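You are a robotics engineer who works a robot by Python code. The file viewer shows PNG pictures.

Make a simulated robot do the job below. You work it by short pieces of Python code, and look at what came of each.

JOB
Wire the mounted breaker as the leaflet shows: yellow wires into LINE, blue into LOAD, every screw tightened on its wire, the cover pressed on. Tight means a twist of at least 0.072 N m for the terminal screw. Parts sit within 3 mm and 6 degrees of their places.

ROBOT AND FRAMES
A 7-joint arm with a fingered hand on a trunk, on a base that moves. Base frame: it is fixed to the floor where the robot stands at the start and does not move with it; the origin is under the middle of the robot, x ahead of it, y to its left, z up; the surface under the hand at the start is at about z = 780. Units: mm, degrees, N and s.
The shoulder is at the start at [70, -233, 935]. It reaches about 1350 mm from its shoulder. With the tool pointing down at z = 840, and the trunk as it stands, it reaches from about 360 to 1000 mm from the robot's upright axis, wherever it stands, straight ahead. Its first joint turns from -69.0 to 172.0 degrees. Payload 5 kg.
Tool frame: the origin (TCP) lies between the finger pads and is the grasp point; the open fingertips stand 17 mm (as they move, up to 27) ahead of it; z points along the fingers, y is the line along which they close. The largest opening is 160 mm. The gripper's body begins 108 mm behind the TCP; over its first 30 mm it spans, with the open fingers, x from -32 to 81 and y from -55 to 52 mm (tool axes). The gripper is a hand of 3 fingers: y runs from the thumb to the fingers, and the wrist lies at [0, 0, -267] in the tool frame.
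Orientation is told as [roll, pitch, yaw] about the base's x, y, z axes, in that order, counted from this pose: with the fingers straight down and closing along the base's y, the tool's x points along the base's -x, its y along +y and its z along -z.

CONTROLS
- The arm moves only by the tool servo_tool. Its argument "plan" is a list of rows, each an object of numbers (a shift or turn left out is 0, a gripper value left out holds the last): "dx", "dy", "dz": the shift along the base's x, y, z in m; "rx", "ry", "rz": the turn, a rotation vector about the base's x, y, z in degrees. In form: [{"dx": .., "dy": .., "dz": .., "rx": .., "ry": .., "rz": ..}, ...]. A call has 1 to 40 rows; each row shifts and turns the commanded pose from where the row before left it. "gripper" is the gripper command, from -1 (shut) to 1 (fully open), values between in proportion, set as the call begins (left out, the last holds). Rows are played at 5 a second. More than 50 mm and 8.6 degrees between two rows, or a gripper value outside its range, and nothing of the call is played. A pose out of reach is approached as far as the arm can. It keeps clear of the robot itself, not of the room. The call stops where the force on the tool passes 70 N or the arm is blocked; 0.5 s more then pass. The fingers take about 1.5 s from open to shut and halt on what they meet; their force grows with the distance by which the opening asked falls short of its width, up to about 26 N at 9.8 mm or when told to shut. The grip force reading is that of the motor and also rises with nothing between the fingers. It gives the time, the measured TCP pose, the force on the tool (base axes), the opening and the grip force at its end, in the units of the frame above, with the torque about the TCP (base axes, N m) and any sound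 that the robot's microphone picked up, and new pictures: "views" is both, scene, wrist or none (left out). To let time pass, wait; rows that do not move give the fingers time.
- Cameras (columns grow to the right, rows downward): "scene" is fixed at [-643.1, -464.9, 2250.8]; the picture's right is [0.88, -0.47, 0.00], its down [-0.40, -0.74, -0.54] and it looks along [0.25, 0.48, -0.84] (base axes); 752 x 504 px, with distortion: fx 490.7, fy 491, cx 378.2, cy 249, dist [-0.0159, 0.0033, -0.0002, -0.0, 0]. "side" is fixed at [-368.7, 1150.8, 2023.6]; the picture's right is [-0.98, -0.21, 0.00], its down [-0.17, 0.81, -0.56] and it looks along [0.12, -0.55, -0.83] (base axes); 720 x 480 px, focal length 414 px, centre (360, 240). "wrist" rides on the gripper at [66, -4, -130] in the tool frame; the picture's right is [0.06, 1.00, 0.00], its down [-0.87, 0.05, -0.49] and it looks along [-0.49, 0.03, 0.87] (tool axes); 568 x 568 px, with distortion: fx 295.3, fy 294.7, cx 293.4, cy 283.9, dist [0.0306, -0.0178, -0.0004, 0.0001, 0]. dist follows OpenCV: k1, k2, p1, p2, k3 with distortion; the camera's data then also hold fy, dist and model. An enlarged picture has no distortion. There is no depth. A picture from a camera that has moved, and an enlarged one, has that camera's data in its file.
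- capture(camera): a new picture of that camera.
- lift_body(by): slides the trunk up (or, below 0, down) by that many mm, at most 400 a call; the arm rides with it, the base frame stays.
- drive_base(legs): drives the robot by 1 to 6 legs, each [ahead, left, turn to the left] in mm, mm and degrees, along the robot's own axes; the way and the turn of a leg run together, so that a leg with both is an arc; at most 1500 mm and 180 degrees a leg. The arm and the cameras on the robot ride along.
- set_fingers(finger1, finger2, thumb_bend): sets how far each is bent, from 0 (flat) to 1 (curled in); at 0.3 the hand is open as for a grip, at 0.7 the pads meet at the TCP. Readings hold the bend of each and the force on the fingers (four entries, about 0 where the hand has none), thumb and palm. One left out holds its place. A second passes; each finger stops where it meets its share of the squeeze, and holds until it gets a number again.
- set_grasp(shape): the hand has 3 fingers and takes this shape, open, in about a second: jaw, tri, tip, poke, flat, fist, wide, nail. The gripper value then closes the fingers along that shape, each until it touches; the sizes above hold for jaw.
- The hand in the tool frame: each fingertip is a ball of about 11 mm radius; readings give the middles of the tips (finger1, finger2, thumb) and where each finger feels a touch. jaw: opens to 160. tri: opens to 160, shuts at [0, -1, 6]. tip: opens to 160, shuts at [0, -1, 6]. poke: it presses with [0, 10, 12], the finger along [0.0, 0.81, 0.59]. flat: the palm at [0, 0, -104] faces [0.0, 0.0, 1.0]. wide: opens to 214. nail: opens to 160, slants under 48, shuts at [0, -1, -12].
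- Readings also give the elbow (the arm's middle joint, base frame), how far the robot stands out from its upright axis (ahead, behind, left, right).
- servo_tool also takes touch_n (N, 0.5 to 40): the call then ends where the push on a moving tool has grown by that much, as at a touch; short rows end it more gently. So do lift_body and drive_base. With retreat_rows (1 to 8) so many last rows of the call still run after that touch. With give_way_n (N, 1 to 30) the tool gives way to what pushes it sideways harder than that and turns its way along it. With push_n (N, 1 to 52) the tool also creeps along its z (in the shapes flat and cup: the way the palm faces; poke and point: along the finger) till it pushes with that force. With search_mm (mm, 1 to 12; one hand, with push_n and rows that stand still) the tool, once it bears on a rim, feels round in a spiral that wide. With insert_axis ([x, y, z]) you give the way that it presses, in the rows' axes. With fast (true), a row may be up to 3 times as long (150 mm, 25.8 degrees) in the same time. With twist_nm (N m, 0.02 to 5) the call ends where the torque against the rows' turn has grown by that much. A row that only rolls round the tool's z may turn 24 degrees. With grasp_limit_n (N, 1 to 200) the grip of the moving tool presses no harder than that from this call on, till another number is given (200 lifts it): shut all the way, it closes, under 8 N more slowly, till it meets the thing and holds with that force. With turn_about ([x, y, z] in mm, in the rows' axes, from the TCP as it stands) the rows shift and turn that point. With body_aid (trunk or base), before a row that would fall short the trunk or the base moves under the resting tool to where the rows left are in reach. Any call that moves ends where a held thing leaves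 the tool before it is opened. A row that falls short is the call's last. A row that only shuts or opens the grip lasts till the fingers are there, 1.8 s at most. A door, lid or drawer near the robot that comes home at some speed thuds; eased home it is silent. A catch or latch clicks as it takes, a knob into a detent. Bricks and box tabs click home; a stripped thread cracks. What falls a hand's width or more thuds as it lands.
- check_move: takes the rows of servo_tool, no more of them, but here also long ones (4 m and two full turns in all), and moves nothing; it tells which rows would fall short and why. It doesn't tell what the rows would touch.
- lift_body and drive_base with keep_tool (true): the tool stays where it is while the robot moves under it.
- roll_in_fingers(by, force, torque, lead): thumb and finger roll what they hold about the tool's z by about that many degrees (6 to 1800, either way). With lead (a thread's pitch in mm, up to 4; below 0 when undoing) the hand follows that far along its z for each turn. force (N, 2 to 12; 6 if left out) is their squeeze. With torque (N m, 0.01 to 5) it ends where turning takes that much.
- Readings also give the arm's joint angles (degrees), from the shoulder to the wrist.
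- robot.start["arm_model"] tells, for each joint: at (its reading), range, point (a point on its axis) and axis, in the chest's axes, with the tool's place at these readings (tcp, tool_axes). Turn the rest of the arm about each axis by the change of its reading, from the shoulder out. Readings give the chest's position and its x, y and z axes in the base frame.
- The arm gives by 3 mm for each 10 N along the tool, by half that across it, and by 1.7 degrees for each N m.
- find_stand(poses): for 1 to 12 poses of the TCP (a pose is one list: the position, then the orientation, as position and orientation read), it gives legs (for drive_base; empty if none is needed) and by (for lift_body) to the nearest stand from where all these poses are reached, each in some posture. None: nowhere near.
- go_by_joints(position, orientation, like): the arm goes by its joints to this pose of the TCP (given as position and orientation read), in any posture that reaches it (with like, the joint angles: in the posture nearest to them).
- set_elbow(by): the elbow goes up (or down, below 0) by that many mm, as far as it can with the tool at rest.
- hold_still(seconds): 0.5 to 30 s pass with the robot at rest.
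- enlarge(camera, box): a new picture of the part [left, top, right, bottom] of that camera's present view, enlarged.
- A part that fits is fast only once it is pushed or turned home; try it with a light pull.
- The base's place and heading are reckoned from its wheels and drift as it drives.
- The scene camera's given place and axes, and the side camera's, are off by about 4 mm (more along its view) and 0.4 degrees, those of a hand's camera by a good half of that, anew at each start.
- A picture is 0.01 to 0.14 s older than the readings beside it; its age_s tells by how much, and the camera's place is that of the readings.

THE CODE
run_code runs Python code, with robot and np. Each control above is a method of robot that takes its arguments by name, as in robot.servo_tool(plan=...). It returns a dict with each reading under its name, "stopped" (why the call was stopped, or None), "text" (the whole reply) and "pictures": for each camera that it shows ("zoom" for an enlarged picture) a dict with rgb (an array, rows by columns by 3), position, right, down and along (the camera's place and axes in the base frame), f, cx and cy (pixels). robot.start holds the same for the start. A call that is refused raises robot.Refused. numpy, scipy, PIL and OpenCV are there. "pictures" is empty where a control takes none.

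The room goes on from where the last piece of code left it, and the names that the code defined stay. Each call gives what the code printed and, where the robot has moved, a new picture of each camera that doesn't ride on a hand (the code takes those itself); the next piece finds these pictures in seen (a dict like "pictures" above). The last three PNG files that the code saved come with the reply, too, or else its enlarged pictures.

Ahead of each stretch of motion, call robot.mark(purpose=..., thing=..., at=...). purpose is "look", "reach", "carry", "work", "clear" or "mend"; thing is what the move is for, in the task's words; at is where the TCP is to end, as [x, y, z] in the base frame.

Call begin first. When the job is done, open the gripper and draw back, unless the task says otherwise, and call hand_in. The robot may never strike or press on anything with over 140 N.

Request:
begin()

```text
The code runs in /workdir/runs/start0.
clock: 0.0
position: [673.1, 170.1, 1111.2]
orientation: [0.1, 0.1, 0.0]
force: [0.6, 0.0, -0.9]
torque: [0.01, 0.0, 0.02]
grip_width: 159.8
gripper_force: 0.1
shape: jaw
bend: [0.3, 0.3, 0.3]
finger forces: [0.0, 0.0, 0.0, 0.0, 0.0, 0.0]
fingertips: [[14.6, 89.8, 7.4], [-15.2, 90.1, 6.4], [0.5, -91.8, 4.8]]
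joint angles: [149.5, -4.2, -117.5, 74.2, -83.7, 64.7, 66.5]
elbow: [367.5, -155.9, 1403.9]
trunk travel left (down, up): [-325.0, 615.0]
robot x, y, heading: [-2.2, 3.5, -0.0]
stands out: [734.0, 280.0, 280.0, 308.0]
chest position: [3.7, -0.9, 934.2]
chest axes: [[1.0, 0.0, -0.0037], [0.0, 1.0, 0.0009], [0.0037, -0.0009, 1.0]]
at 0 s; pictures: scene, side
```

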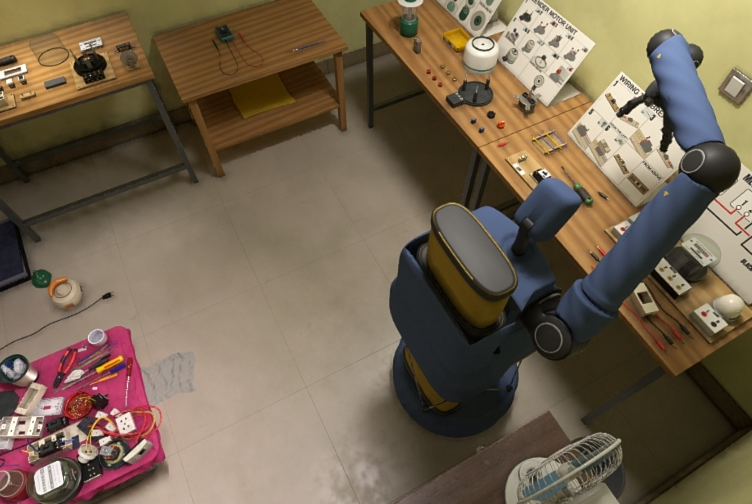

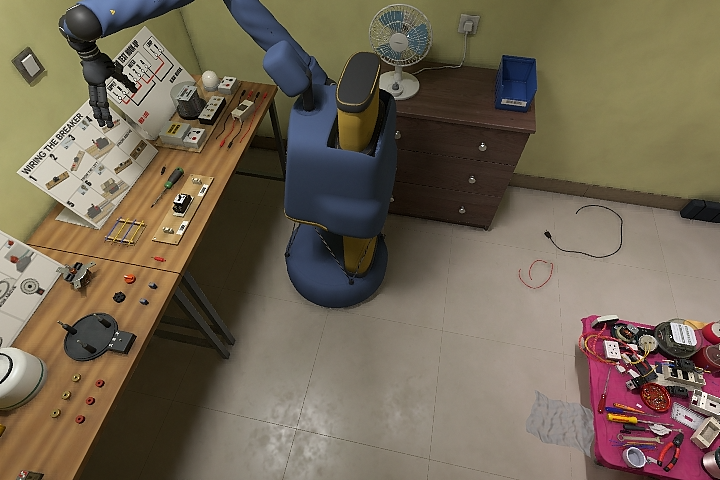

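```python
from PIL import Image
import cv2
def save(p,name,scale=1):
    im=Image.fromarray(np.asarray(p['rgb']).astype(np.uint8))
    if scale!=1: im=im.resize((int(im.width*scale),int(im.height*scale)),Image.LANCZOS)
    im.save(name)
print(robot.start.keys())
print(robot.start['arm_model'])
a=robot.enlarge(camera='side',box=[10,105,170,235]); print(a['text']); save(a['pictures']['zoom'],'a.png')
b=robot.enlarge(camera='side',box=[95,155,225,275]); save(b['pictures']['zoom'],'b.png')
c=robot.capture(camera='wrist'); print(c['text']); save(c['pictures']['wrist'],'c.png',1.5)
print({k:v for k,v in c['pictures']['wrist'].items() if k!='rgb'})
print({k:v for k,v in a['pictures']['zoom'].items() if k!='rgb'}, a['pictures']['zoom']['rgb'].shape)
```

```text
dict_keys(['stopped', 'text', 'clock', 'position', 'orientation', 'force', 'torque', 'grip_width', 'gripper_force', 'shape', 'bend', 'finger forces', 'fingertips', 'joint angles', 'elbow', 'trunk travel left (down, up)', 'robot x, y, heading', 'stands out', 'chest position', 'chest axes', 'pictures', 'arm_model'])
{'at': [149.47, -4.17, -117.45, 74.24, -83.68, 64.74, 66.47], 'range': [[-66.0, 170.0], [-23.0, 147.0], [-147.0, 147.0], [2.0, 144.0], [-84.0, 84.0], [-115.0, 115.0], [-172.0, 172.0]], 'point': [[66.5, -144.4, 0.9], [66.5, -232.4, 1.0], [151.4, -220.0, 146.0], [363.1, -157.8, 473.5], [584.8, 205.5, 488.8], [663.1, 171.5, 449.2], [663.5, 171.4, 394.2]], 'axis': [[0.0, -1.0, 0.0009], [0.8632, -0.0004, -0.5048], [0.5035, 0.0735, 0.8609], [-0.7829, 0.4602, 0.4186], [0.3853, -0.1696, 0.9071], [0.3992, 0.9169, 0.0018], [0.0065, -0.0009, -1.0]], 'slides': [False, False, False, False, False, False, False], 'tcp': [664.9, 171.2, 182.4], 'tool_axes': [[-1.0, -0.0001, -0.0065], [-0.0001, 1.0, -0.0009], [0.0065, -0.0009, -1.0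]]}
3.69 times; it has an f, cx and cy of its own
taken
{'position': array([ 607.9,  165.4, 1242.2]), 'right': array([-0.0613,  0.9982,  0.    ]), 'down': array([0.8699, 0.0534, 0.4904]), 'along': array([ 0.4893,  0.0301, -0.8715]), 'f': 295.3, 'cx': 293.4, 'cy': 283.9, 'fy': 294.7, 'dist': array([ 0.0306, -0.0178, -0.0004,  0.0001,  0.    ]), 'model': 'radial', 'age_s': 0.025}
{'position': array([-368.7, 1150.8, 2023.6]), 'right': array([-0.9785, -0.2061,  0.    ]), 'down': array([-0.1704,  0.8088, -0.5628]), 'along': array([ 0.116 , -0.5507, -0.8266]), 'f': 1529.3, 'cx': 1329.2, 'cy': 498.5, 'age_s': 0.072} (480, 720, 3)
at 0 s; pictures: a.png, b.png, c.png
```

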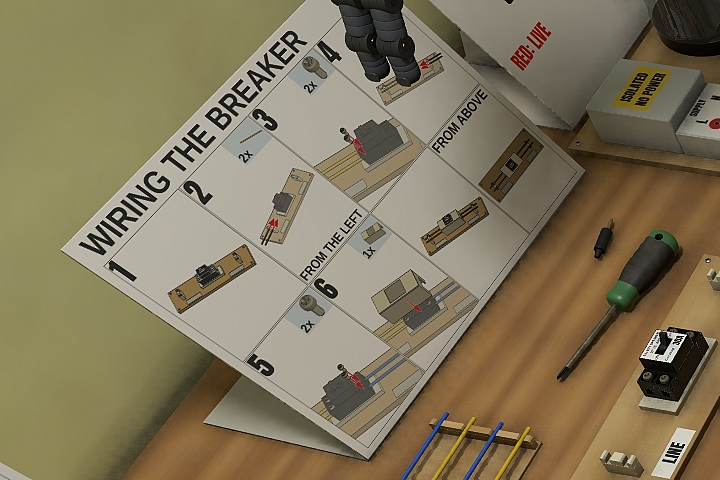

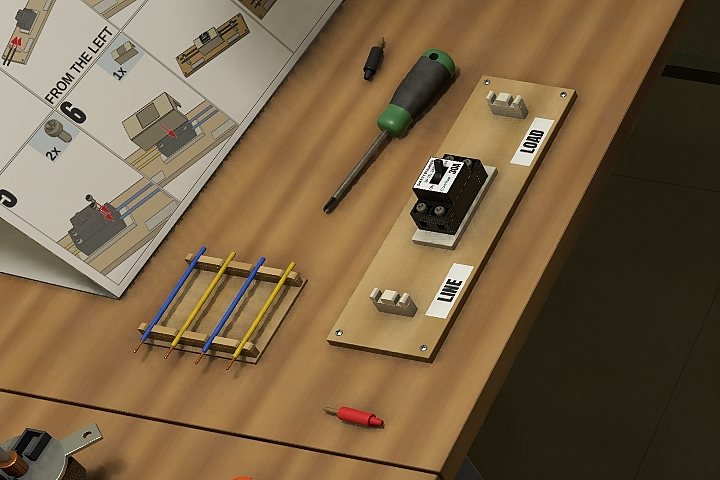

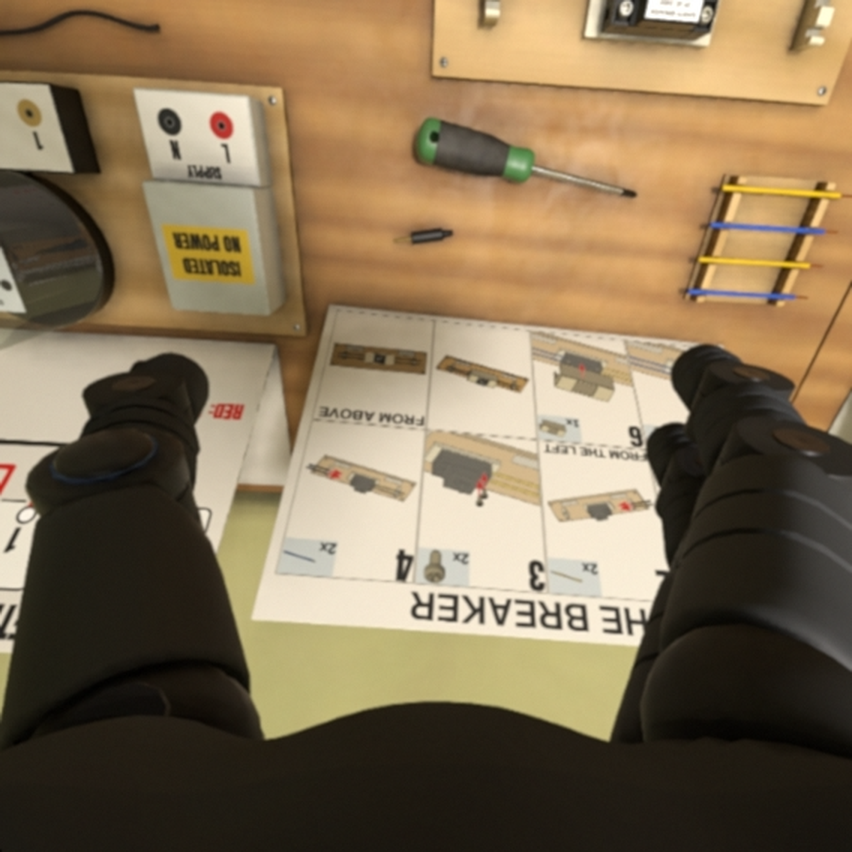

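```python
def zoom(cam,box,name=None,scale=1,rot=False):
    r=robot.enlarge(camera=cam,box=[int(v) for v in box]); p=r['pictures']['zoom']
    if name:
        im=Image.fromarray(np.asarray(p['rgb']).astype(np.uint8))
        if rot: im=im.rotate(180)
        if scale!=1: im=im.resize((int(im.width*scale),int(im.height*scale)),Image.LANCZOS)
        im.save(name)
    return p
z1=zoom('wrist',[170,195,470,440],'a.png',1.8,True)
z2=zoom('scene',[490,110,640,230],'b.png',1.4)
z3=zoom('scene',[570,70,700,210],'c.png',1.6)
```

```text
at 0 s; pictures: a.png, b.png, c.png
```

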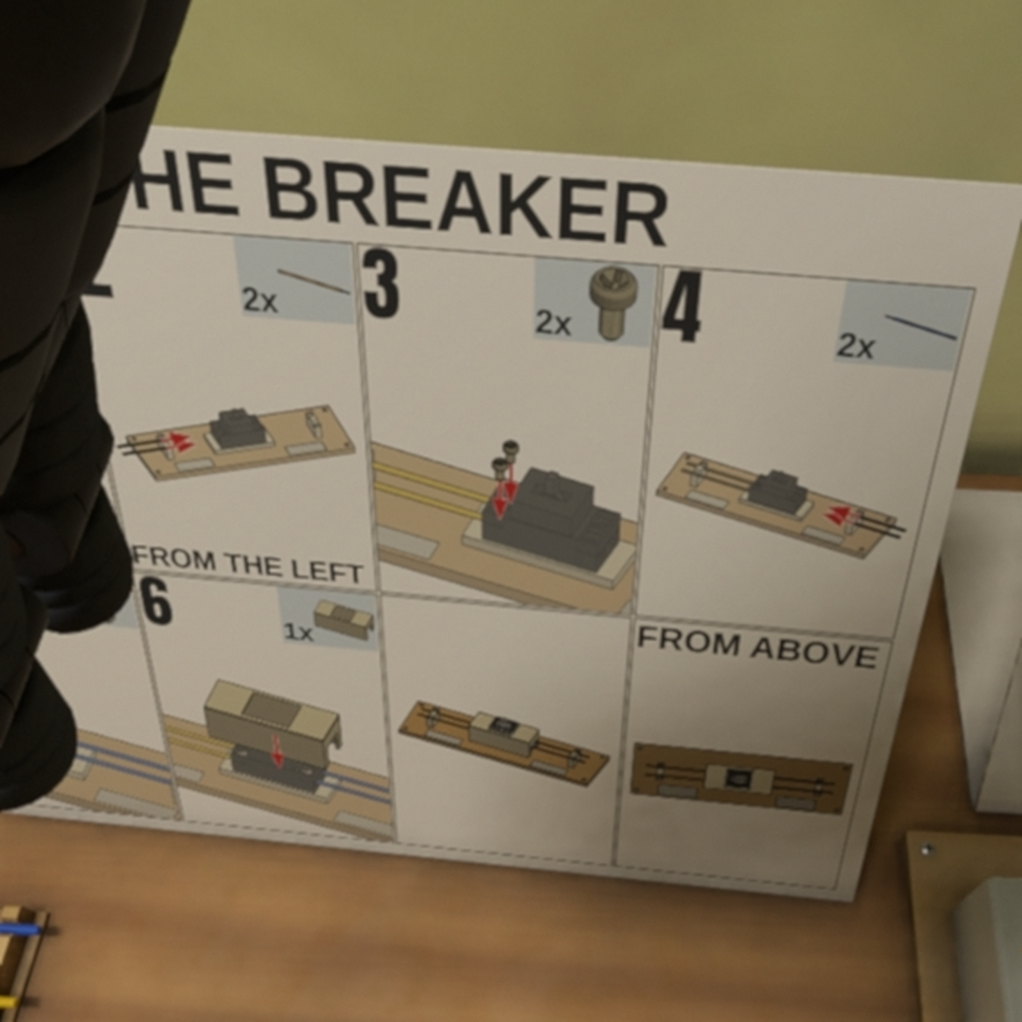

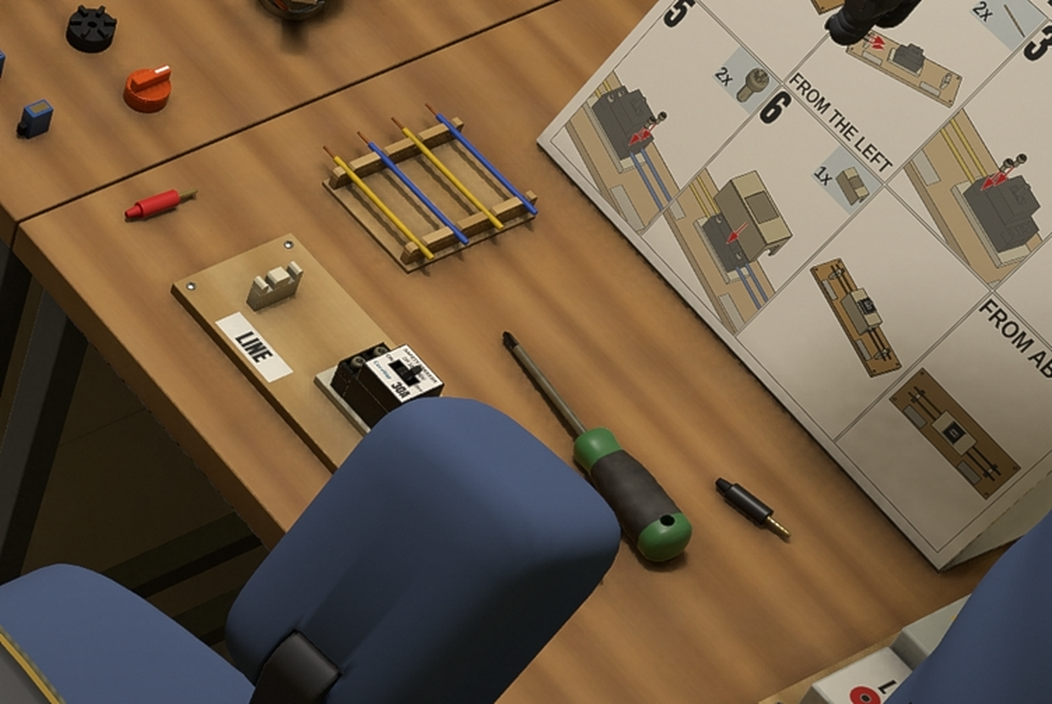

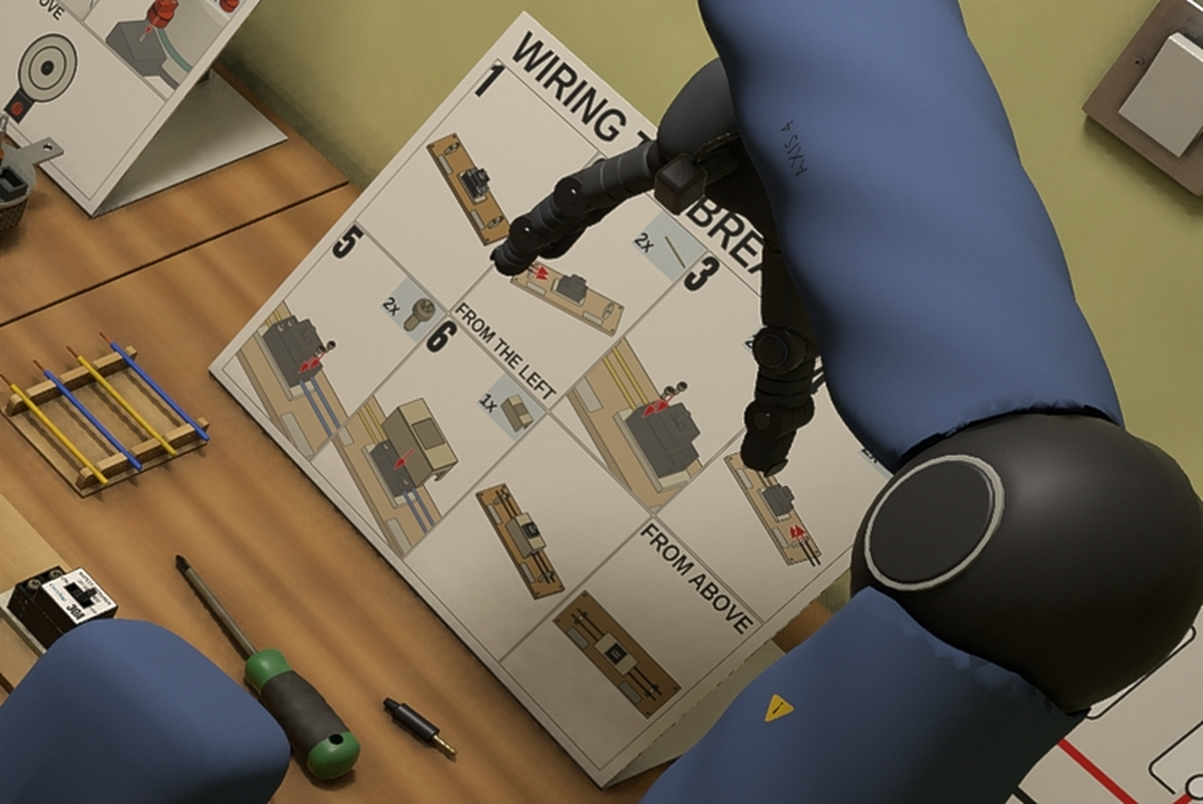

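```python
z1=zoom('side',[150,60,290,170],'a.png',1.5)
z2=zoom('scene',[570,200,752,380],'b.png',1.5)
z3=zoom('side',[0,220,200,420],'c.png',1.5)
```

```text
at 0 s; pictures: a.png, b.png, c.png
```

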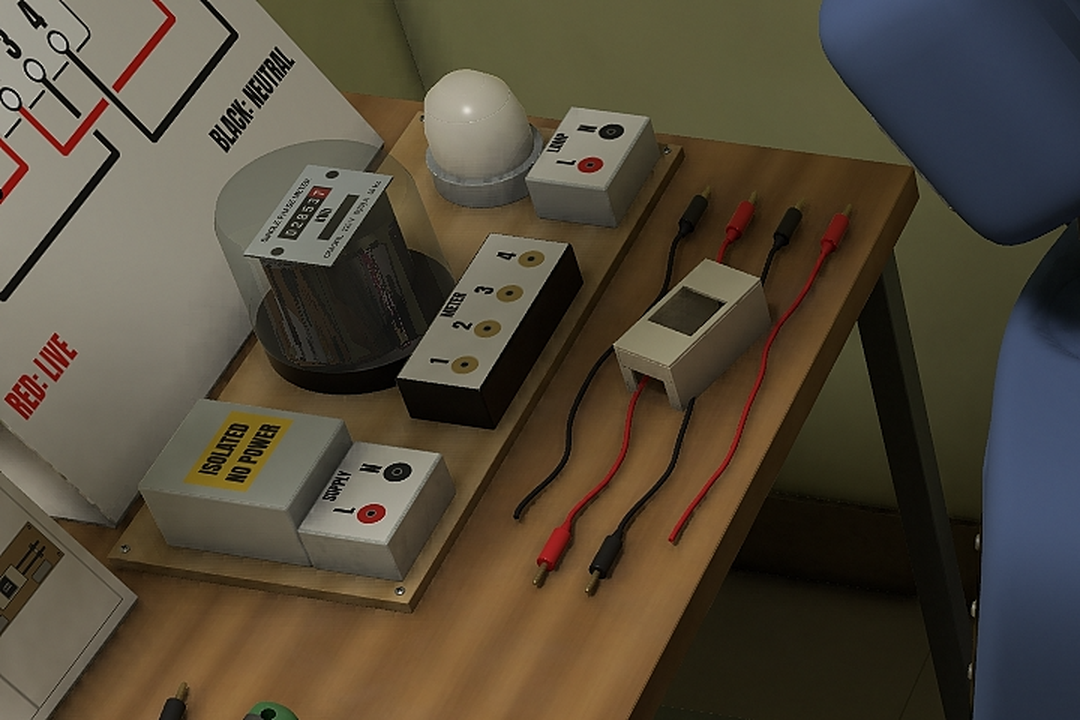

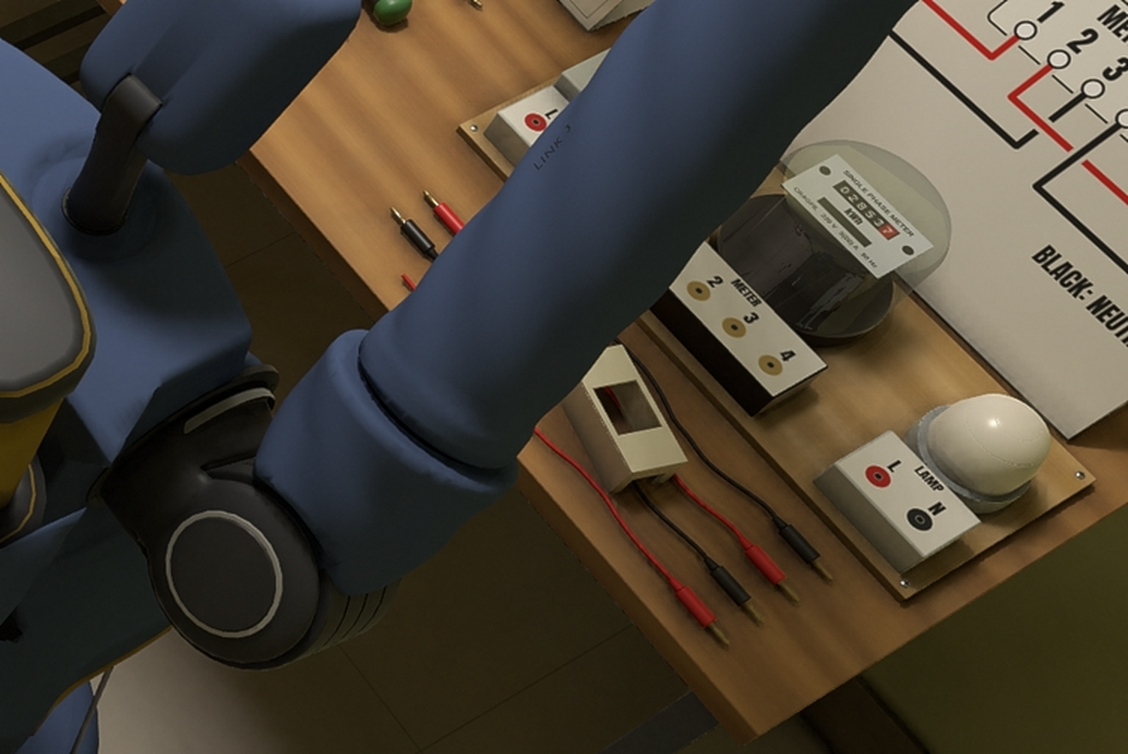

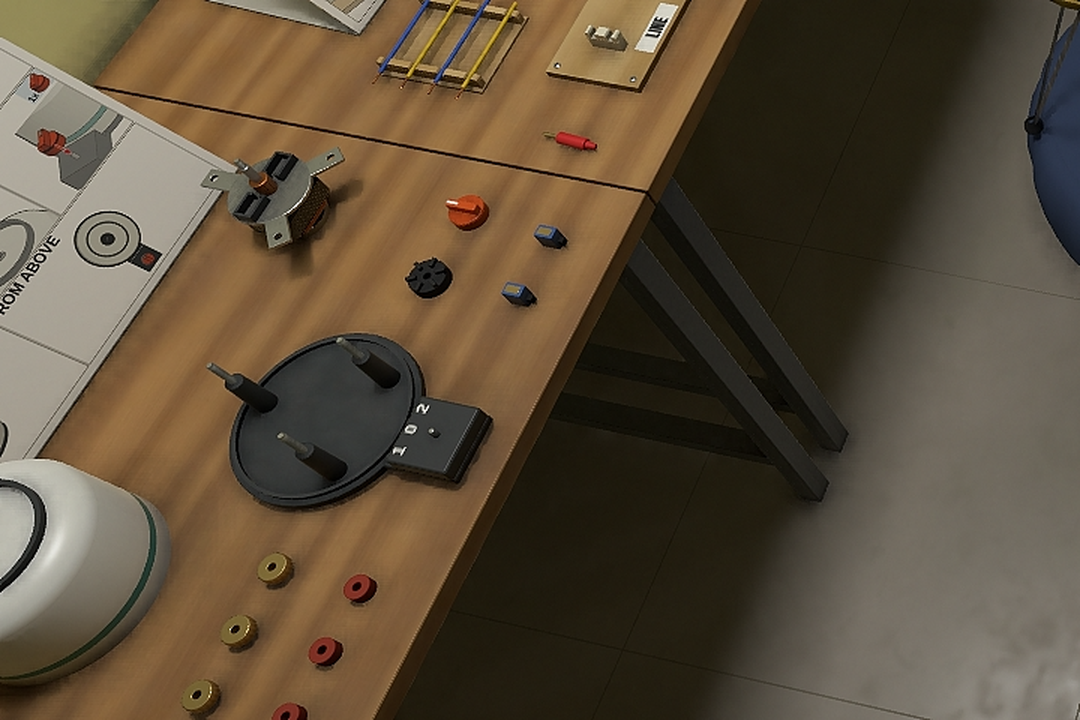

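```python
def ray(p,u,v):
    x=(u-p['cx'])/p['f']; y=(v-p['cy'])/p.get('fy',p['f'])
    if 'dist' in p and p['dist'] is not None:
        K=np.array([[p['f'],0,p['cx']],[0,p.get('fy',p['f']),p['cy']],[0,0,1]])
        x,y=cv2.undistortPoints(np.array([[[u,v]]],float),K,np.array(p['dist'],float))[0,0]
    d=np.array(p['right'])*x+np.array(p['down'])*y+np.array(p['along'])
    return np.array(p['position'],float),d/np.linalg.norm(d)
def onz(p,u,v,z):
    o,d=ray(p,u,v); return o+d*(z-o[2])/d[2]
def proj(p,P):
    q=np.array(P,float)-p['position']
    M=np.linalg.inv(np.array([p['right'],p['down'],p['along']]).T)
    c=M@q; x,y=c[0]/c[2],c[1]/c[2]
    if 'dist' in p and p['dist'] is not None:
        k1,k2,p1,p2,k3=p['dist']; r2=x*x+y*y; g=1+k1*r2+k2*r2*r2+k3*r2**3
        x,y=x*g+2*p1*x*y+p2*(r2+2*x*x), y*g+p1*(r2+2*y*y)+2*p2*x*y
    return np.array([p['cx']+p['f']*x,p['cy']+p.get('fy',p['f'])*y])
def tri(*obs):
    A=np.zeros((3,3));b=np.zeros(3);R=[]
    for p,u,v in obs:
        o,d=ray(p,u,v);M=np.eye(3)-np.outer(d,d);A+=M;b+=M@o;R.append((o,M))
    X=np.linalg.solve(A,b)
    return X,[round(float(np.linalg.norm(M@(X-o))),2) for o,M in R]
np.set_printoptions(precision=2,suppress=True,linewidth=160)
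S1=zoom('side',[145,170,225,250],'a.png',2); print(S1['f'],S1['rgb'].shape)
C1=zoom('scene',[500,120,584,204],'b.png',2); print(C1['f'],C1['rgb'].shape)
W1=zoom('wrist',[270,0,568,215],'c.png',2); print(W1['f'],W1['rgb'].shape)
```

```text
2485.0 (480, 720, 3)
2929.1 (503, 752, 3)
562.3 (568, 568, 3)
at 0 s; pictures: a.png, b.png, c.png
```

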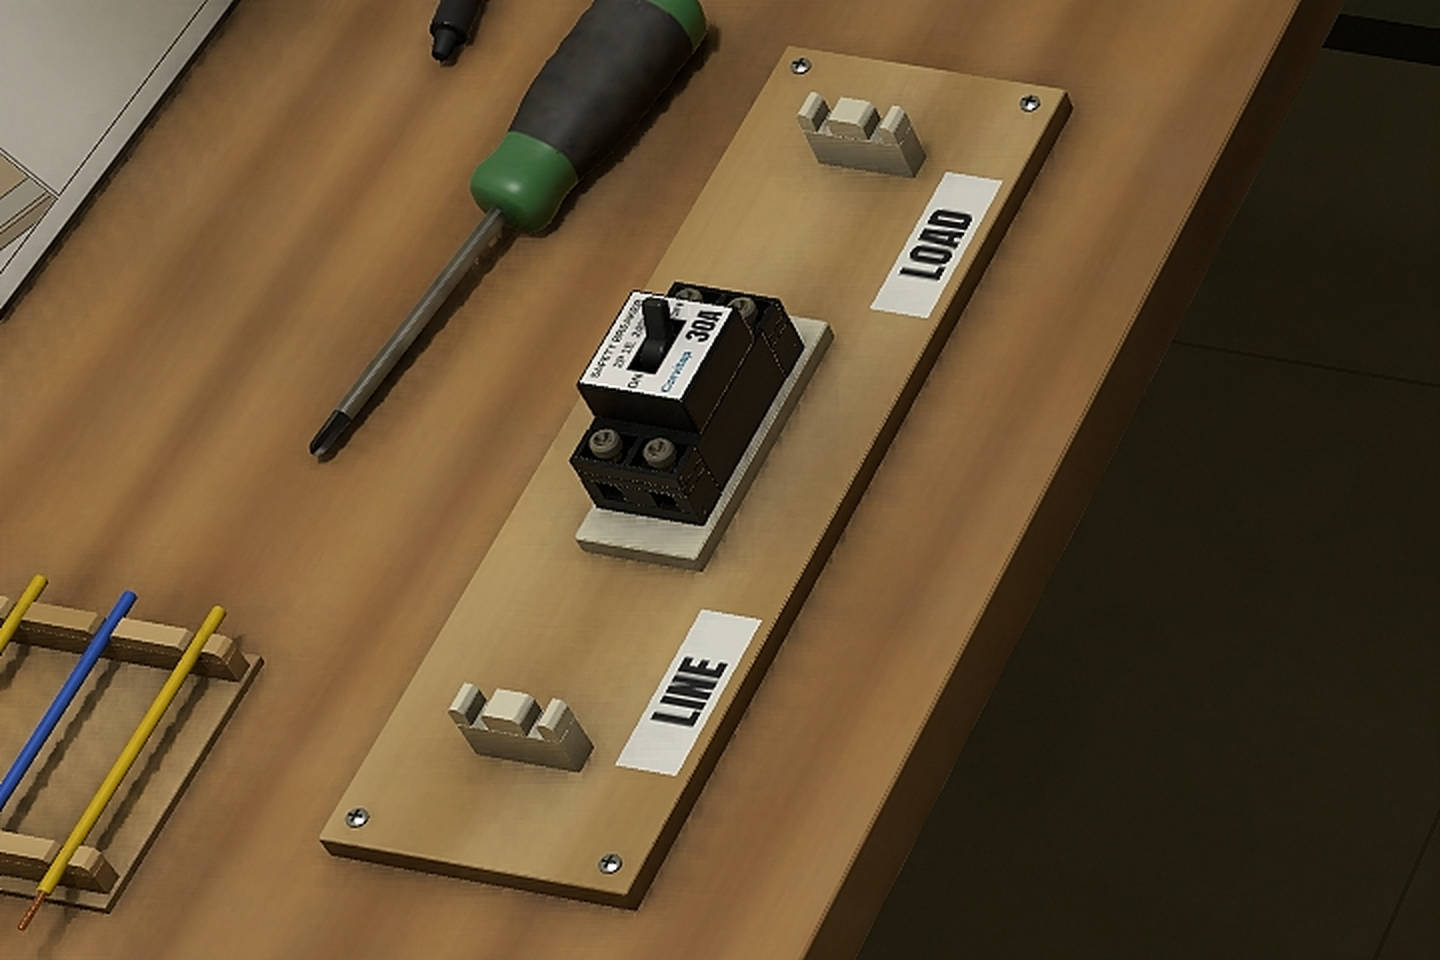

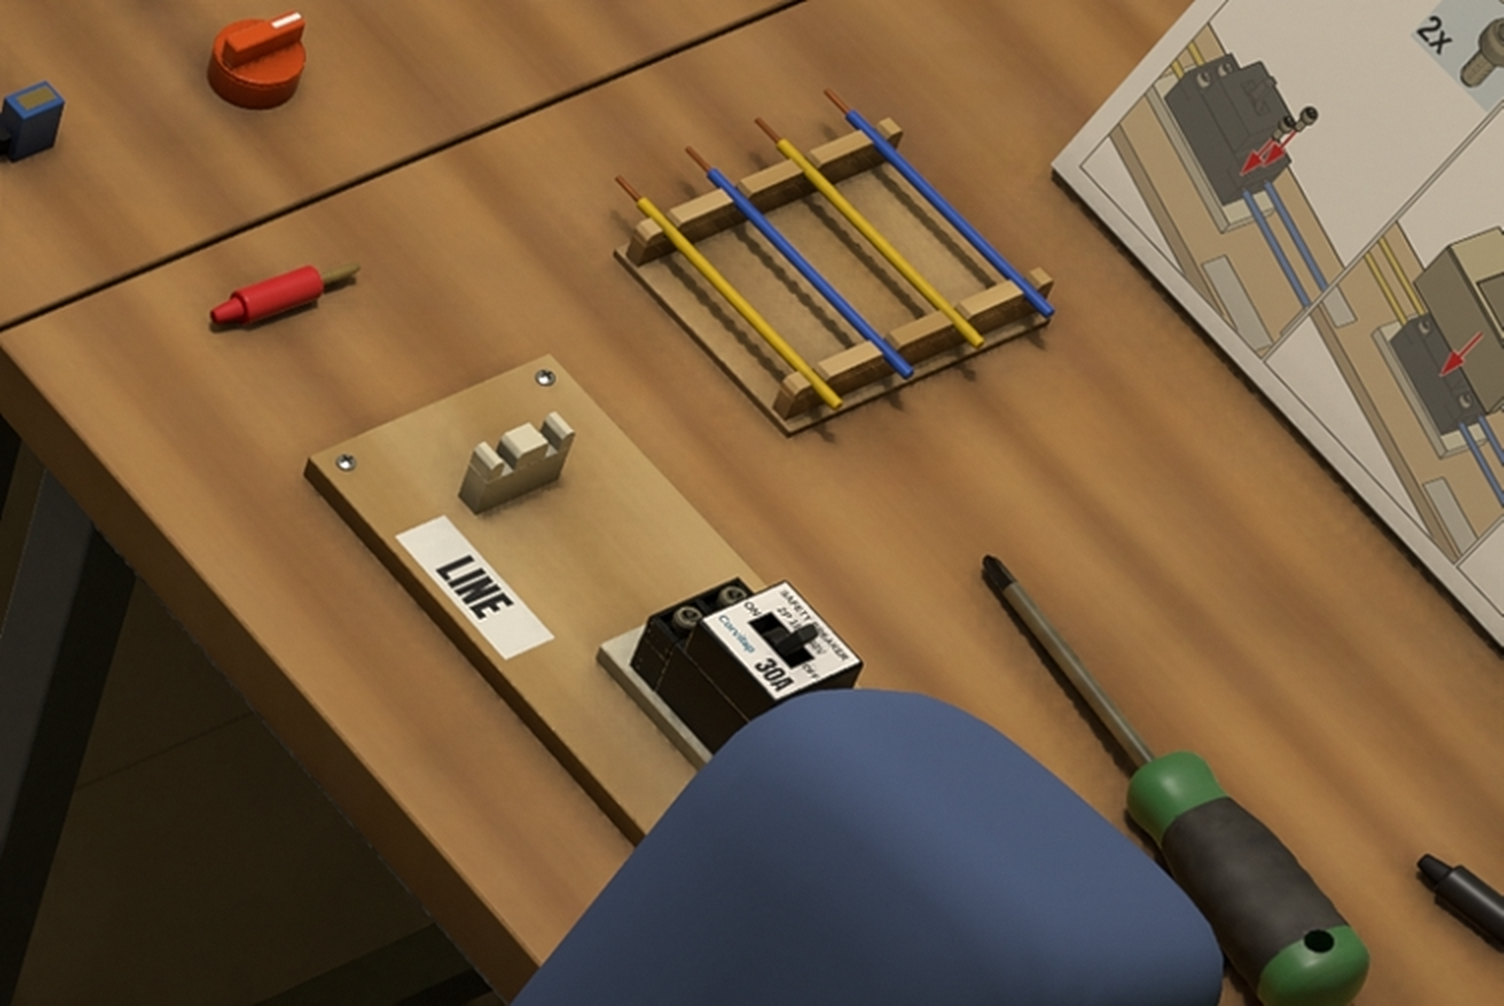

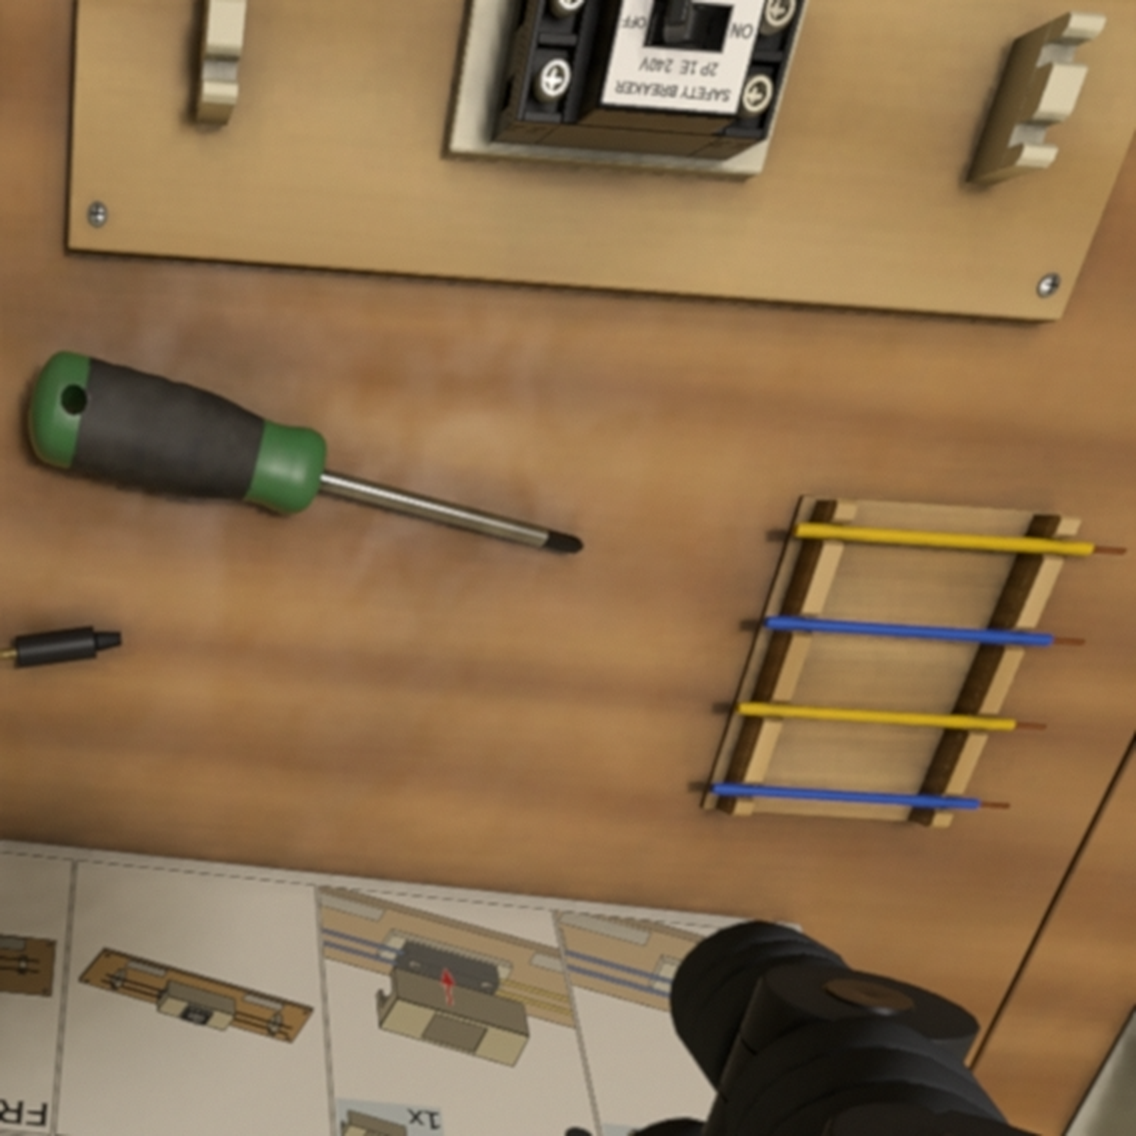

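```python
def T(name,*o):
    X,r=tri(*[(p,(u-.5)/2,(v-.5)/2) for p,u,v in o]); print(name,X,r); return X
T('bs farLINE',(S1,357,818),(C1,546,377),(W1,1049,285))
T('bs farLINE',(S1,357,818),(C1,546,377))
T('bs nearLINE',(S1,610,862),(C1,346,462))
T('bs farLOAD',(S1,800,65),(W1,97,213))
T('ts LINE far',(S1,604,440),(C1,732,595),(W1,758,93))
T('ts LINE near',(S1,659,450),(C1,686,615),(W1,779,9))
T('ts LOAD far',(S1,689,295),(W1,553,77))
T('y1 tip',(S1,22,928),(C1,617,179),(W1,1125,550))
T('y1 ins',(S1,45,890),(C1,641,202),(W1,1092,549))
T('y1 tail',(S1,220,609),(C1,838,404),(W1,798,530))
T('b1 tail',(S1,131,595),(C1,909,374),(W1,767,622))
T('y2 tail',(S1,42,579),(C1,980,343),(W1,741,708))
T('b1 tip',(C1,687,149),(W1,1084,641))
T('y2 tip',(C1,756,120),(W1,1046,726))
T('b2 tip',(C1,826,92),(W1,1009,805))
T('b2 tail',(C1,1050,313),(W1,715,789))
T('sd tip',(S1,315,455),(C1,986,557),(W1,583,546))
T('sd neck',(S1,497,213),(C1,1146,760),(W1,322,483))
T('clip LINE mid top',(S1,509,702),(C1,523,440),(W1,1066,92))
T('board corner',(S1,320,840),(C1,550,355),(W1,1058,318))
T('label corner LINE far',(S1,578,385),(C1,783,581),(W1,737,113))
T('label corner LOAD far',(S1,633,291),(C1,862,661),(W1,602,104))
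T('label corner LINE near',(S1,682,400),(C1,703,620))
```

```text
bs farLINE [529.06 478.15 797.14] [1.9, 9.57, 8.54]
bs farLINE [522.95 482.19 807.  ] [2.58, 2.58]
bs nearLINE [441.01 482.02 807.9 ] [2.09, 2.09]
bs farLOAD [530.89 163.22 793.63] [0.15, 0.15]
ts LINE far [497.26 351.89 832.  ] [2.22, 8.73, 7.89]
ts LINE near [479.53 351.96 831.39] [2.44, 9.1, 8.14]
ts LOAD far [499.01 288.05 826.33] [0.12, 0.12]
y1 tip [602.16 537.65 802.46] [1.53, 9.74, 8.74]
y1 ins [602.15 524.57 803.39] [1.93, 9.53, 8.32]
y1 tail [602.36 418.57 804.42] [1.91, 8.91, 8.13]
b1 tail [632.08 418.64 803.95] [1.8, 8.83, 8.2]
y2 tail [661.6  418.77 804.5 ] [1.83, 8.48, 7.87]
b1 tip [633.21 539.22 801.51] [9.25, 9.25]
y2 tip [663.06 539.44 801.46] [9.15, 9.15]
b2 tip [692.75 538.77 801.79] [9.11, 9.11]
b2 tail [690.47 416.9  808.25] [7.9, 7.9]
sd tip [611.91 349.14 793.73] [2.19, 7.9, 7.58]
sd neck [595.96 251.37 803.14] [2.89, 8.36, 8.19]
clip LINE mid top [488.   444.26 820.47] [2.88, 9.06, 7.64]
board corner [537.34 486.65 795.46] [1.86, 9.7, 8.7]
label corner LINE far [505.22 341.96 844.76] [1.89, 8.39, 7.7]
label corner LOAD far [505.67 303.94 845.59] [2.38, 7.82, 7.14]
label corner LINE near [466.39 345.2  852.73] [2.26, 2.26]
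at 0 s; pictures: none, as the robot has not moved
```

```python
from scipy.spatial.transform import Rotation as Rot
R0=np.diag([-1.,1,-1])
def Rm(o): return Rot.from_euler('xyz',o,degrees=True).as_matrix()@R0
def Om(R): return Rot.from_matrix(R@R0).as_euler('xyz',degrees=True)
def rv(v): return Rot.from_rotvec(np.radians(v)).as_matrix()
last=robot.start
def cur(): return np.array(last['position'],float),Rm(last['orientation'])
def brief(r,keys=('stopped','clock','position','orientation','force','torque','grip_width','gripper_force','joint angles')):
    print(' | '.join(f"{k}={r.get(k)}" for k in keys))
def upd(r,quiet=False):
    global last
    last=r
    if not quiet: brief(r)
    return r
def rows_from(poses,start=None):
    p,R=start if start is not None else cur(); rows=[]
    for q,Q in poses:
        d=(np.array(q)-p)/1000; w=np.degrees(Rot.from_matrix(Q@R.T).as_rotvec())
        rows.append(dict(dx=float(d[0]),dy=float(d[1]),dz=float(d[2]),rx=float(w[0]),ry=float(w[1]),rz=float(w[2]))); p,R=np.array(q),Q
    return rows
def path(wps,v=40,w=8,blend=0.35,start=None,ramp=2.5,nmin=2):
    """flowing path through waypoints [(pos, orientation or R)], corners rounded, eased at both ends"""
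    p,R=start if start is not None else cur()
    P=[p];Rs=[R]
    for q,o in wps:
        P.append(np.array(q,float)); o=np.array(o,float); Rs.append(o if o.ndim==2 else Rm(o))
    n=len(P)-1
    def seg(i,t):
        return P[i]+(P[i+1]-P[i])*t, Rot.from_rotvec(Rot.from_matrix(Rs[i+1]@Rs[i].T).as_rotvec()*t).as_matrix()@Rs[i]
    def mix(a,b,t): return a[0]+(b[0]-a[0])*t, Rot.from_rotvec(Rot.from_matrix(b[1]@a[1].T).as_rotvec()*t).as_matrix()@a[1]
    L=[max(np.linalg.norm(P[i+1]-P[i]),1e-6) for i in range(n)]
    rad=[0]+[blend*min(L[i],L[i+1]) for i in range(n-1)]+[0]
    D=[]
    for i in range(n):
        a=rad[i]/L[i]; b=1-rad[i+1]/L[i]
        for t in np.linspace(a,b,60): D.append(seg(i,t))
        if i<n-1:
            A=seg(i,b);B=(P[i+1],Rs[i+1]);C=seg(i+1,rad[i+1]/L[i+1])
            for t in np.linspace(0,1,30)[1:-1]: D.append(mix(mix(A,B,t),mix(B,C,t),t))
    s=[0]
    for a,b in zip(D[:-1],D[1:]):
        s.append(s[-1]+max(np.linalg.norm(b[0]-a[0])/v,np.degrees(Rot.from_matrix(b[1]@a[1].T).magnitude())/w,1e-9))
    s=np.array(s);S=s[-1]
    N=max(nmin,int(np.ceil(S)))
    while True:
        k=np.arange(N)+.5; sp=np.minimum(1,np.minimum(k,N-k)/ramp)
        if sp.sum()>=S: break
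        N+=1
    ss=np.cumsum(sp)/sp.sum()*S; out=[]
    for x in ss:
        j=min(max(np.searchsorted(s,x)-1,0),len(s)-2); out.append(mix(D[j],D[j+1],min(1,(x-s[j])/(s[j+1]-s[j]))))
    return rows_from(out,(p,R))
def go(wps,v=40,w=8,blend=0.35,ramp=2.5,quiet=False,**kw):
    rows=path(wps,v,w,blend,ramp=ramp)
    while rows:
        r=robot.servo_tool(plan=rows[:40],**kw); rows=rows[40:]; upd(r,quiet)
        if r['stopped']: break
    return r
def chk(wps,start=None):
    p,R=start if start is not None else cur()
    rows=rows_from([(q,np.array(o,float) if np.ndim(o)==2 else Rm(o)) for q,o in wps],(p,R))
    r=robot.check_move(plan=rows); print(r['text']); return r
r=chk([([602,465,900],[0,0,90]),([602,465,810],[0,0,90]),([602,465,880],[0,0,90]),([545,450,880],[0,0,0]),([498,430,860],[0,0,-90]),([498,410,820],[0,0,-90])])
print(r.keys())
# leaflet plane
print(onz(W1,75/2,858/2,783),onz(W1,700/2,915/2,783))
print(tri((seen['side'],17,172),(seen['scene'],622,71)) if 'seen' in globals() and seen else tri((robot.start['pictures']['side'],17,172),(robot.start['pictures']['scene'],622,71)))
```

```text
would fall short: row 1, 2, 3, 4, 5, 6 (row 1: the arm would meet the robot's body; short by 179.0 mm and 44.0 degrees; another posture of the arm reaches the last pose; with body_aid the robot looks for a place from which the rows are in reach)
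fingertips at the last pose, as now bent (base frame): [[587.0, 425.0, 814.0], [587.0, 395.0, 814.0], [405.0, 410.0, 817.0]]
dict_keys(['stopped', 'text', 'would fall short', 'fingertips at the last pose, as now bent (base frame)', 'pictures'])
[738.93 167.76 783.  ] [747.09 433.41 783.  ]
(array([ 892.05,  474.86, 1059.61]), [4.77, 4.77])
at 0 s; pictures: scene, side
```

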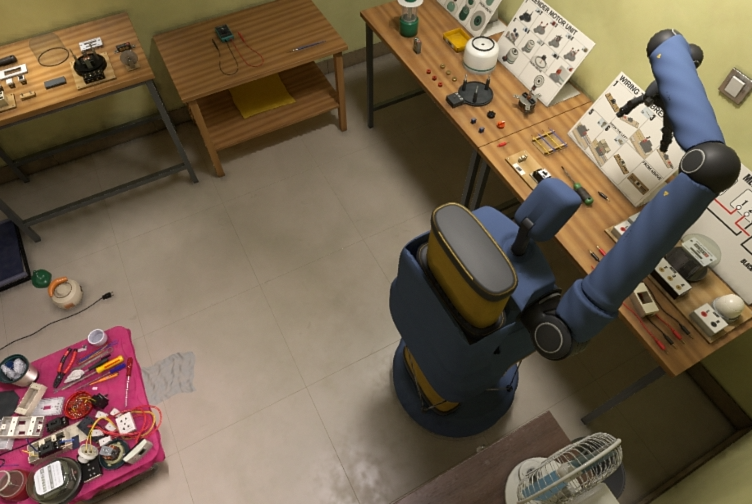

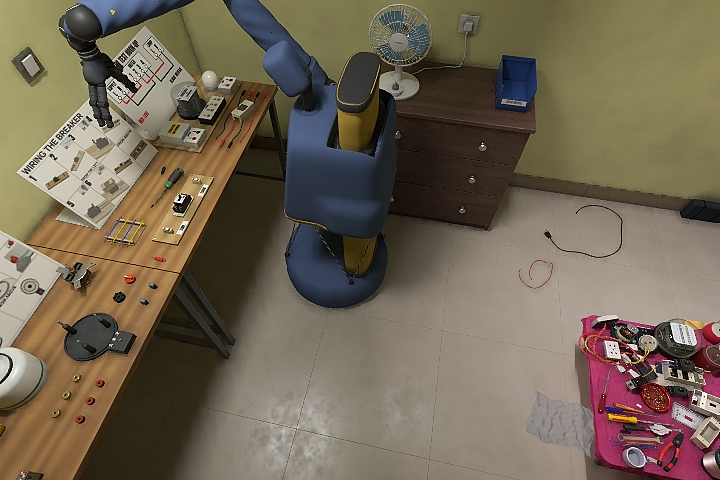

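```python
am=robot.start['arm_model']
AX=np.array(am['axis'],float); AX/=np.linalg.norm(AX,axis=1)[:,None]; PT=np.array(am['point'],float); Q0=np.array(am['at']); RG=np.array(am['range'])
TA=np.array(am['tool_axes'],float).T
def fk(q):
    R=np.eye(3);t=np.zeros(3);pts=[];axs=[]
    for i in range(7):
        pts.append(R@PT[i]+t); axs.append(R@AX[i])
        Ri=rv(AX[i]*(q[i]-Q0[i])); t=t+R@(PT[i]-Ri@PT[i]); R=R@Ri
    return R@np.array(am['tcp'])+t,R@TA,np.array(pts),np.array(axs)
from scipy.optimize import least_squares
def ik(p,R,q0,chest,head=0,wq=0.02):
    Cz=rv([0,0,head]); pl=Cz.T@(np.array(p,float)-chest); Rl=Cz.T@R
    mid=RG.mean(1); half=(RG[:,1]-RG[:,0])/2
    def f(q):
        a,B,_,_=fk(q)
        return np.r_[a-pl,np.degrees(Rot.from_matrix(B@Rl.T).as_rotvec())*5,wq*(q-q0),1.5*((q-mid)/half)**5]
    s=least_squares(f,np.clip(q0,RG[:,0]+1e-3,RG[:,1]-1e-3),bounds=(RG[:,0],RG[:,1]))
    return s.x,np.linalg.norm(s.fun[:6]),fk(s.x)[2][3]
poses=[[602,465,810,0,0,90],[692,465,810,0,0,90],[490,410,815,0,0,-90],[490,230,815,0,0,90],[490,350,990,0,0,0],[490,288,990,0,0,120],[490,288,990,0,0,-120],[590,180,800,0,0,90],[480,-200,810,0,0,90],[490,320,835,0,0,90]]
print(robot.find_stand(poses=poses)['text'])
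for chest,head in [([0,0,934],35),([0,400,934],0),([0,400,1150],0),([0,400,1300],0),([0,300,1200],15),([0,0,1250],35)]:
    print(chest,head); q=Q0.copy()
    for P in poses:
        q,e,el=ik(P[:3],Rm(P[3:]),q,np.array(chest,float),head); print('  ',P,q.round(0),round(e,1),el.round(0))
```

```text
legs: [[0.0, 150.0, 0.0]]
by: 0.0
[0, 0, 934] 35
   [602, 465, 810, 0, 0, 90] [ 131.   11. -123.   95.  -62.   38.   27.] 0.0 [ 502. -308.  350.]
   [692, 465, 810, 0, 0, 90] [ 128.   12. -126.   86.  -66.   39.   16.] 0.0 [ 518. -315.  328.]
   [490, 410, 815, 0, 0, -90] [ 130.    0. -125.   83.  -84.   59.  172.] 150.0 [ 508. -205.  349.]
   [490, 230, 815, 0, 0, 90] [ 139.   31. -116.  131.  -64.   32.   43.] 0.0 [ 406. -495.  366.]
   [490, 350, 990, 0, 0, 0] [ 147.   19. -114.  108.  -70.   50.  122.] 0.0 [ 373. -381.  449.]
   [490, 288, 990, 0, 0, 120] [ 152.   24. -118.  115.  -66.   51.    4.] 0.0 [ 325. -426.  462.]
   [490, 288, 990, 0, 0, -120] [ 153.   23. -119.  115.  -64.   51. -116.] 0.0 [ 319. -423.  466.]
   [590, 180, 800, 0, 0, 90] [ 139.   39. -123.  127.  -69.   30.   28.] 0.0 [ 381. -562.  331.]
   [480, -200, 810, 0, 0, 90] [ 170.   62. -147.  144.  -84.   43.    9.] 112.6 [ 146. -718.  274.]
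   [490, 320, 835, 0, 0, 90] [ 138.   22. -116.  121.  -61.   35.   42.] 0.0 [ 431. -414.  389.]
[0, 400, 934] 0
   [602, 465, 810, 0, 0, 90] [ 135.   14. -115.  115.  -59.   34.   11.] 0.0 [ 470. -331.  381.]
   [692, 465, 810, 0, 0, 90] [ 132.   11. -118.  103.  -62.   36.    0.] 0.0 [ 493. -311.  360.]
   [490, 410, 815, 0, 0, -90] [121.  24. -94. 120. -84.  37. 172.] 97.1 [ 520. -429.  270.]
   [490, 230, 815, 0, 0, 90] [ 138.   42. -112.  138.  -71.   32.    5.] 0.0 [ 368. -583.  321.]
   [490, 350, 990, 0, 0, 0] [ 150.   29. -107.  124.  -71.   51.   96.] 0.0 [ 327. -470.  440.]
   [490, 288, 990, 0, 0, 120] [ 155.   33. -114.  126.  -70.   52.  -30.] 0.0 [ 282. -513.  439.]
   [490, 288, 990, 0, 0, -120] [ 156.   33. -115.  126.  -69.   52. -149.] 0.0 [ 276. -510.  443.]
   [590, 180, 800, 0, 0, 90] [ 139.   42. -124.  127.  -70.   29.  -11.] 0.0 [ 368. -584.  321.]
   [480, -200, 810, 0, 0, 90] [ 158.   69. -147.  121.  -84.   21.  -48.] 128.3 [ 178. -750.  193.]
   [490, 320, 835, 0, 0, 90] [ 141.   31. -112.  135.  -63.   35.   14.] 0.0 [ 388. -493.  382.]
[0, 400, 1150] 0
   [602, 465, 810, 0, 0, 90] [ 117.   11. -121.  117.  -56.   13.   13.] 0.0 [ 571. -303.  240.]
   [692, 465, 810, 0, 0, 90] [ 114.   11. -120.  105.  -60.   16.    2.] 0.0 [ 584. -308.  208.]
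   [490, 410, 815, 0, 0, -90] [ 90.  29. -89. 125. -84.   8. 172.] 99.6 [ 574. -476.    4.]
   [490, 230, 815, 0, 0, 90] [ 112.   41. -113.  141.  -72.    4.    7.] 0.0 [ 485. -577.  154.]
   [490, 350, 990, 0, 0, 0] [ 130.   28. -106.  136.  -67.   27.  108.] 0.0 [ 464. -467.  323.]
   [490, 288, 990, 0, 0, 120] [ 135.   35. -113.  138.  -65.   27.  -18.] 0.0 [ 419. -522.  330.]
   [490, 288, 990, 0, 0, -120] [ 136.   34. -114.  138.  -64.   27. -138.] 0.0 [ 415. -520.  337.]
   [590, 180, 800, 0, 0, 90] [ 115.   44. -123.  128.  -67.    6.  -10.] 0.0 [ 462. -596.  168.]
   [480, -200, 810, 0, 0, 90] [ 142.   84. -147.  121.  -84.    3.  -55.] 38.7 [ 142. -788.   48.]
   [490, 320, 835, 0, 0, 90] [ 119.   28. -117.  138.  -63.    8.   16.] 0.0 [ 525. -463.  232.]
[0, 400, 1300] 0
   [602, 465, 810, 0, 0, 90] [ 104.    8. -125.  112.  -55.    1.   10.] 0.0 [ 615. -283.  116.]
   [692, 465, 810, 0, 0, 90] [ 100.   10. -121.  100.  -60.    5.   -1.] 0.0 [ 620. -300.   79.]
   [490, 410, 815, 0, 0, -90] [ 72.  30. -89. 123. -84. -12. 172.] 72.7 [ 550. -477. -153.]
   [490, 230, 815, 0, 0, 90] [  93.   41. -115.  135.  -72.  -14.    1.] 0.0 [ 515. -572.   12.]
   [490, 350, 990, 0, 0, 0] [ 114.   26. -111.  137.  -67.    8.  109.] 0.0 [ 546. -445.  206.]
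   [490, 288, 990, 0, 0, 120] [ 118.   32. -117.  140.  -65.    8.  -17.] 0.0 [ 508. -504.  221.]
   [490, 288, 990, 0, 0, -120] [ 119.   32. -118.  140.  -64.    8. -137.] 0.0 [ 506. -501.  228.]
   [590, 180, 800, 0, 0, 90] [  97.   43. -120.  122.  -66.   -8.  -14.] 0.0 [ 496. -595.   38.]
   [480, -200, 810, 0, 0, 90] [  94.   88. -112.  118.  -74.   -8.  -61.] 0.0 [ 120. -793.   -9.]
   [490, 320, 835, 0, 0, 90] [  97.   28. -115.  133.  -69.  -10.   12.] 0.0 [ 576. -468.   47.]
[0, 300, 1200] 15
   [602, 465, 810, 0, 0, 90] [ 112.   16. -123.  117.  -57.    8.   21.] 0.0 [ 580. -360.  191.]
   [692, 465, 810, 0, 0, 90] [ 109.   19. -121.  106.  -62.   11.   10.] 0.0 [ 585. -383.  160.]
   [490, 410, 815, 0, 0, -90] [ 78.  38. -83. 124. -84.   1. 172.] 131.4 [ 524. -547.  -93.]
   [490, 230, 815, 0, 0, 90] [ 106.   44. -115.  144.  -72.   -4.   22.] 0.4 [ 481. -598.  107.]
   [490, 350, 990, 0, 0, 0] [ 126.   31. -109.  139.  -67.   21.  122.] 0.0 [ 478. -489.  287.]
   [490, 288, 990, 0, 0, 120] [ 130.   37. -114.  143.  -66.   21.   -2.] 0.0 [ 432. -545.  294.]
   [490, 288, 990, 0, 0, -120] [ 131.   37. -115.  143.  -65.   21. -122.] 0.0 [ 429. -543.  300.]
   [590, 180, 800, 0, 0, 90] [ 111.   51. -124.  133.  -68.   -2.    3.] 0.0 [ 427. -648.  119.]
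   [480, -200, 810, 0, 0, 90] [ 69. 106. -80. 135. -79.  -2. -46.] 0.0 [ -46. -782.   50.]
   [490, 320, 835, 0, 0, 90] [ 104.   33. -109.  140.  -74.    0.   29.] 0.0 [ 542. -512.  113.]
[0, 0, 1250] 35
   [602, 465, 810, 0, 0, 90] [ 106.   10. -125.   95.  -57.   13.   28.] 0.0 [ 608. -304.  136.]
   [692, 465, 810, 0, 0, 90] [ 102.   14. -122.   85.  -62.   15.   17.] 0.0 [ 610. -336.  102.]
   [490, 410, 815, 0, 0, -90] [ 73.  25. -81.  97. -84.  -3. 172.] 154.8 [ 571. -439. -141.]
   [490, 230, 815, 0, 0, 90] [  99.   31. -112.  130.  -71.   -5.   41.] 0.0 [ 561. -494.   64.]
   [490, 350, 990, 0, 0, 0] [ 117.   21. -110.  120.  -69.   17.  133.] 0.0 [ 551. -401.  234.]
   [490, 288, 990, 0, 0, 120] [ 123.   25. -116.  128.  -63.   17.   15.] 0.0 [ 516. -438.  271.]
   [490, 288, 990, 0, 0, -120] [ 124.   24. -118.  128.  -61.   17. -105.] 0.0 [ 511. -432.  283.]
   [590, 180, 800, 0, 0, 90] [ 104.   40. -122.  125.  -65.   -4.   26.] 0.0 [ 509. -569.   90.]
   [480, -200, 810, 0, 0, 90] [-40. 142. -29. 144.  -6. -10.  -9.] 49.1 [ 369. -590.  314.]
   [490, 320, 835, 0, 0, 90] [-66. 147.  53. 129. -48.   1.  35.] 86.0 [ 520. -513.  181.]
at 0 s; pictures: scene, side
```

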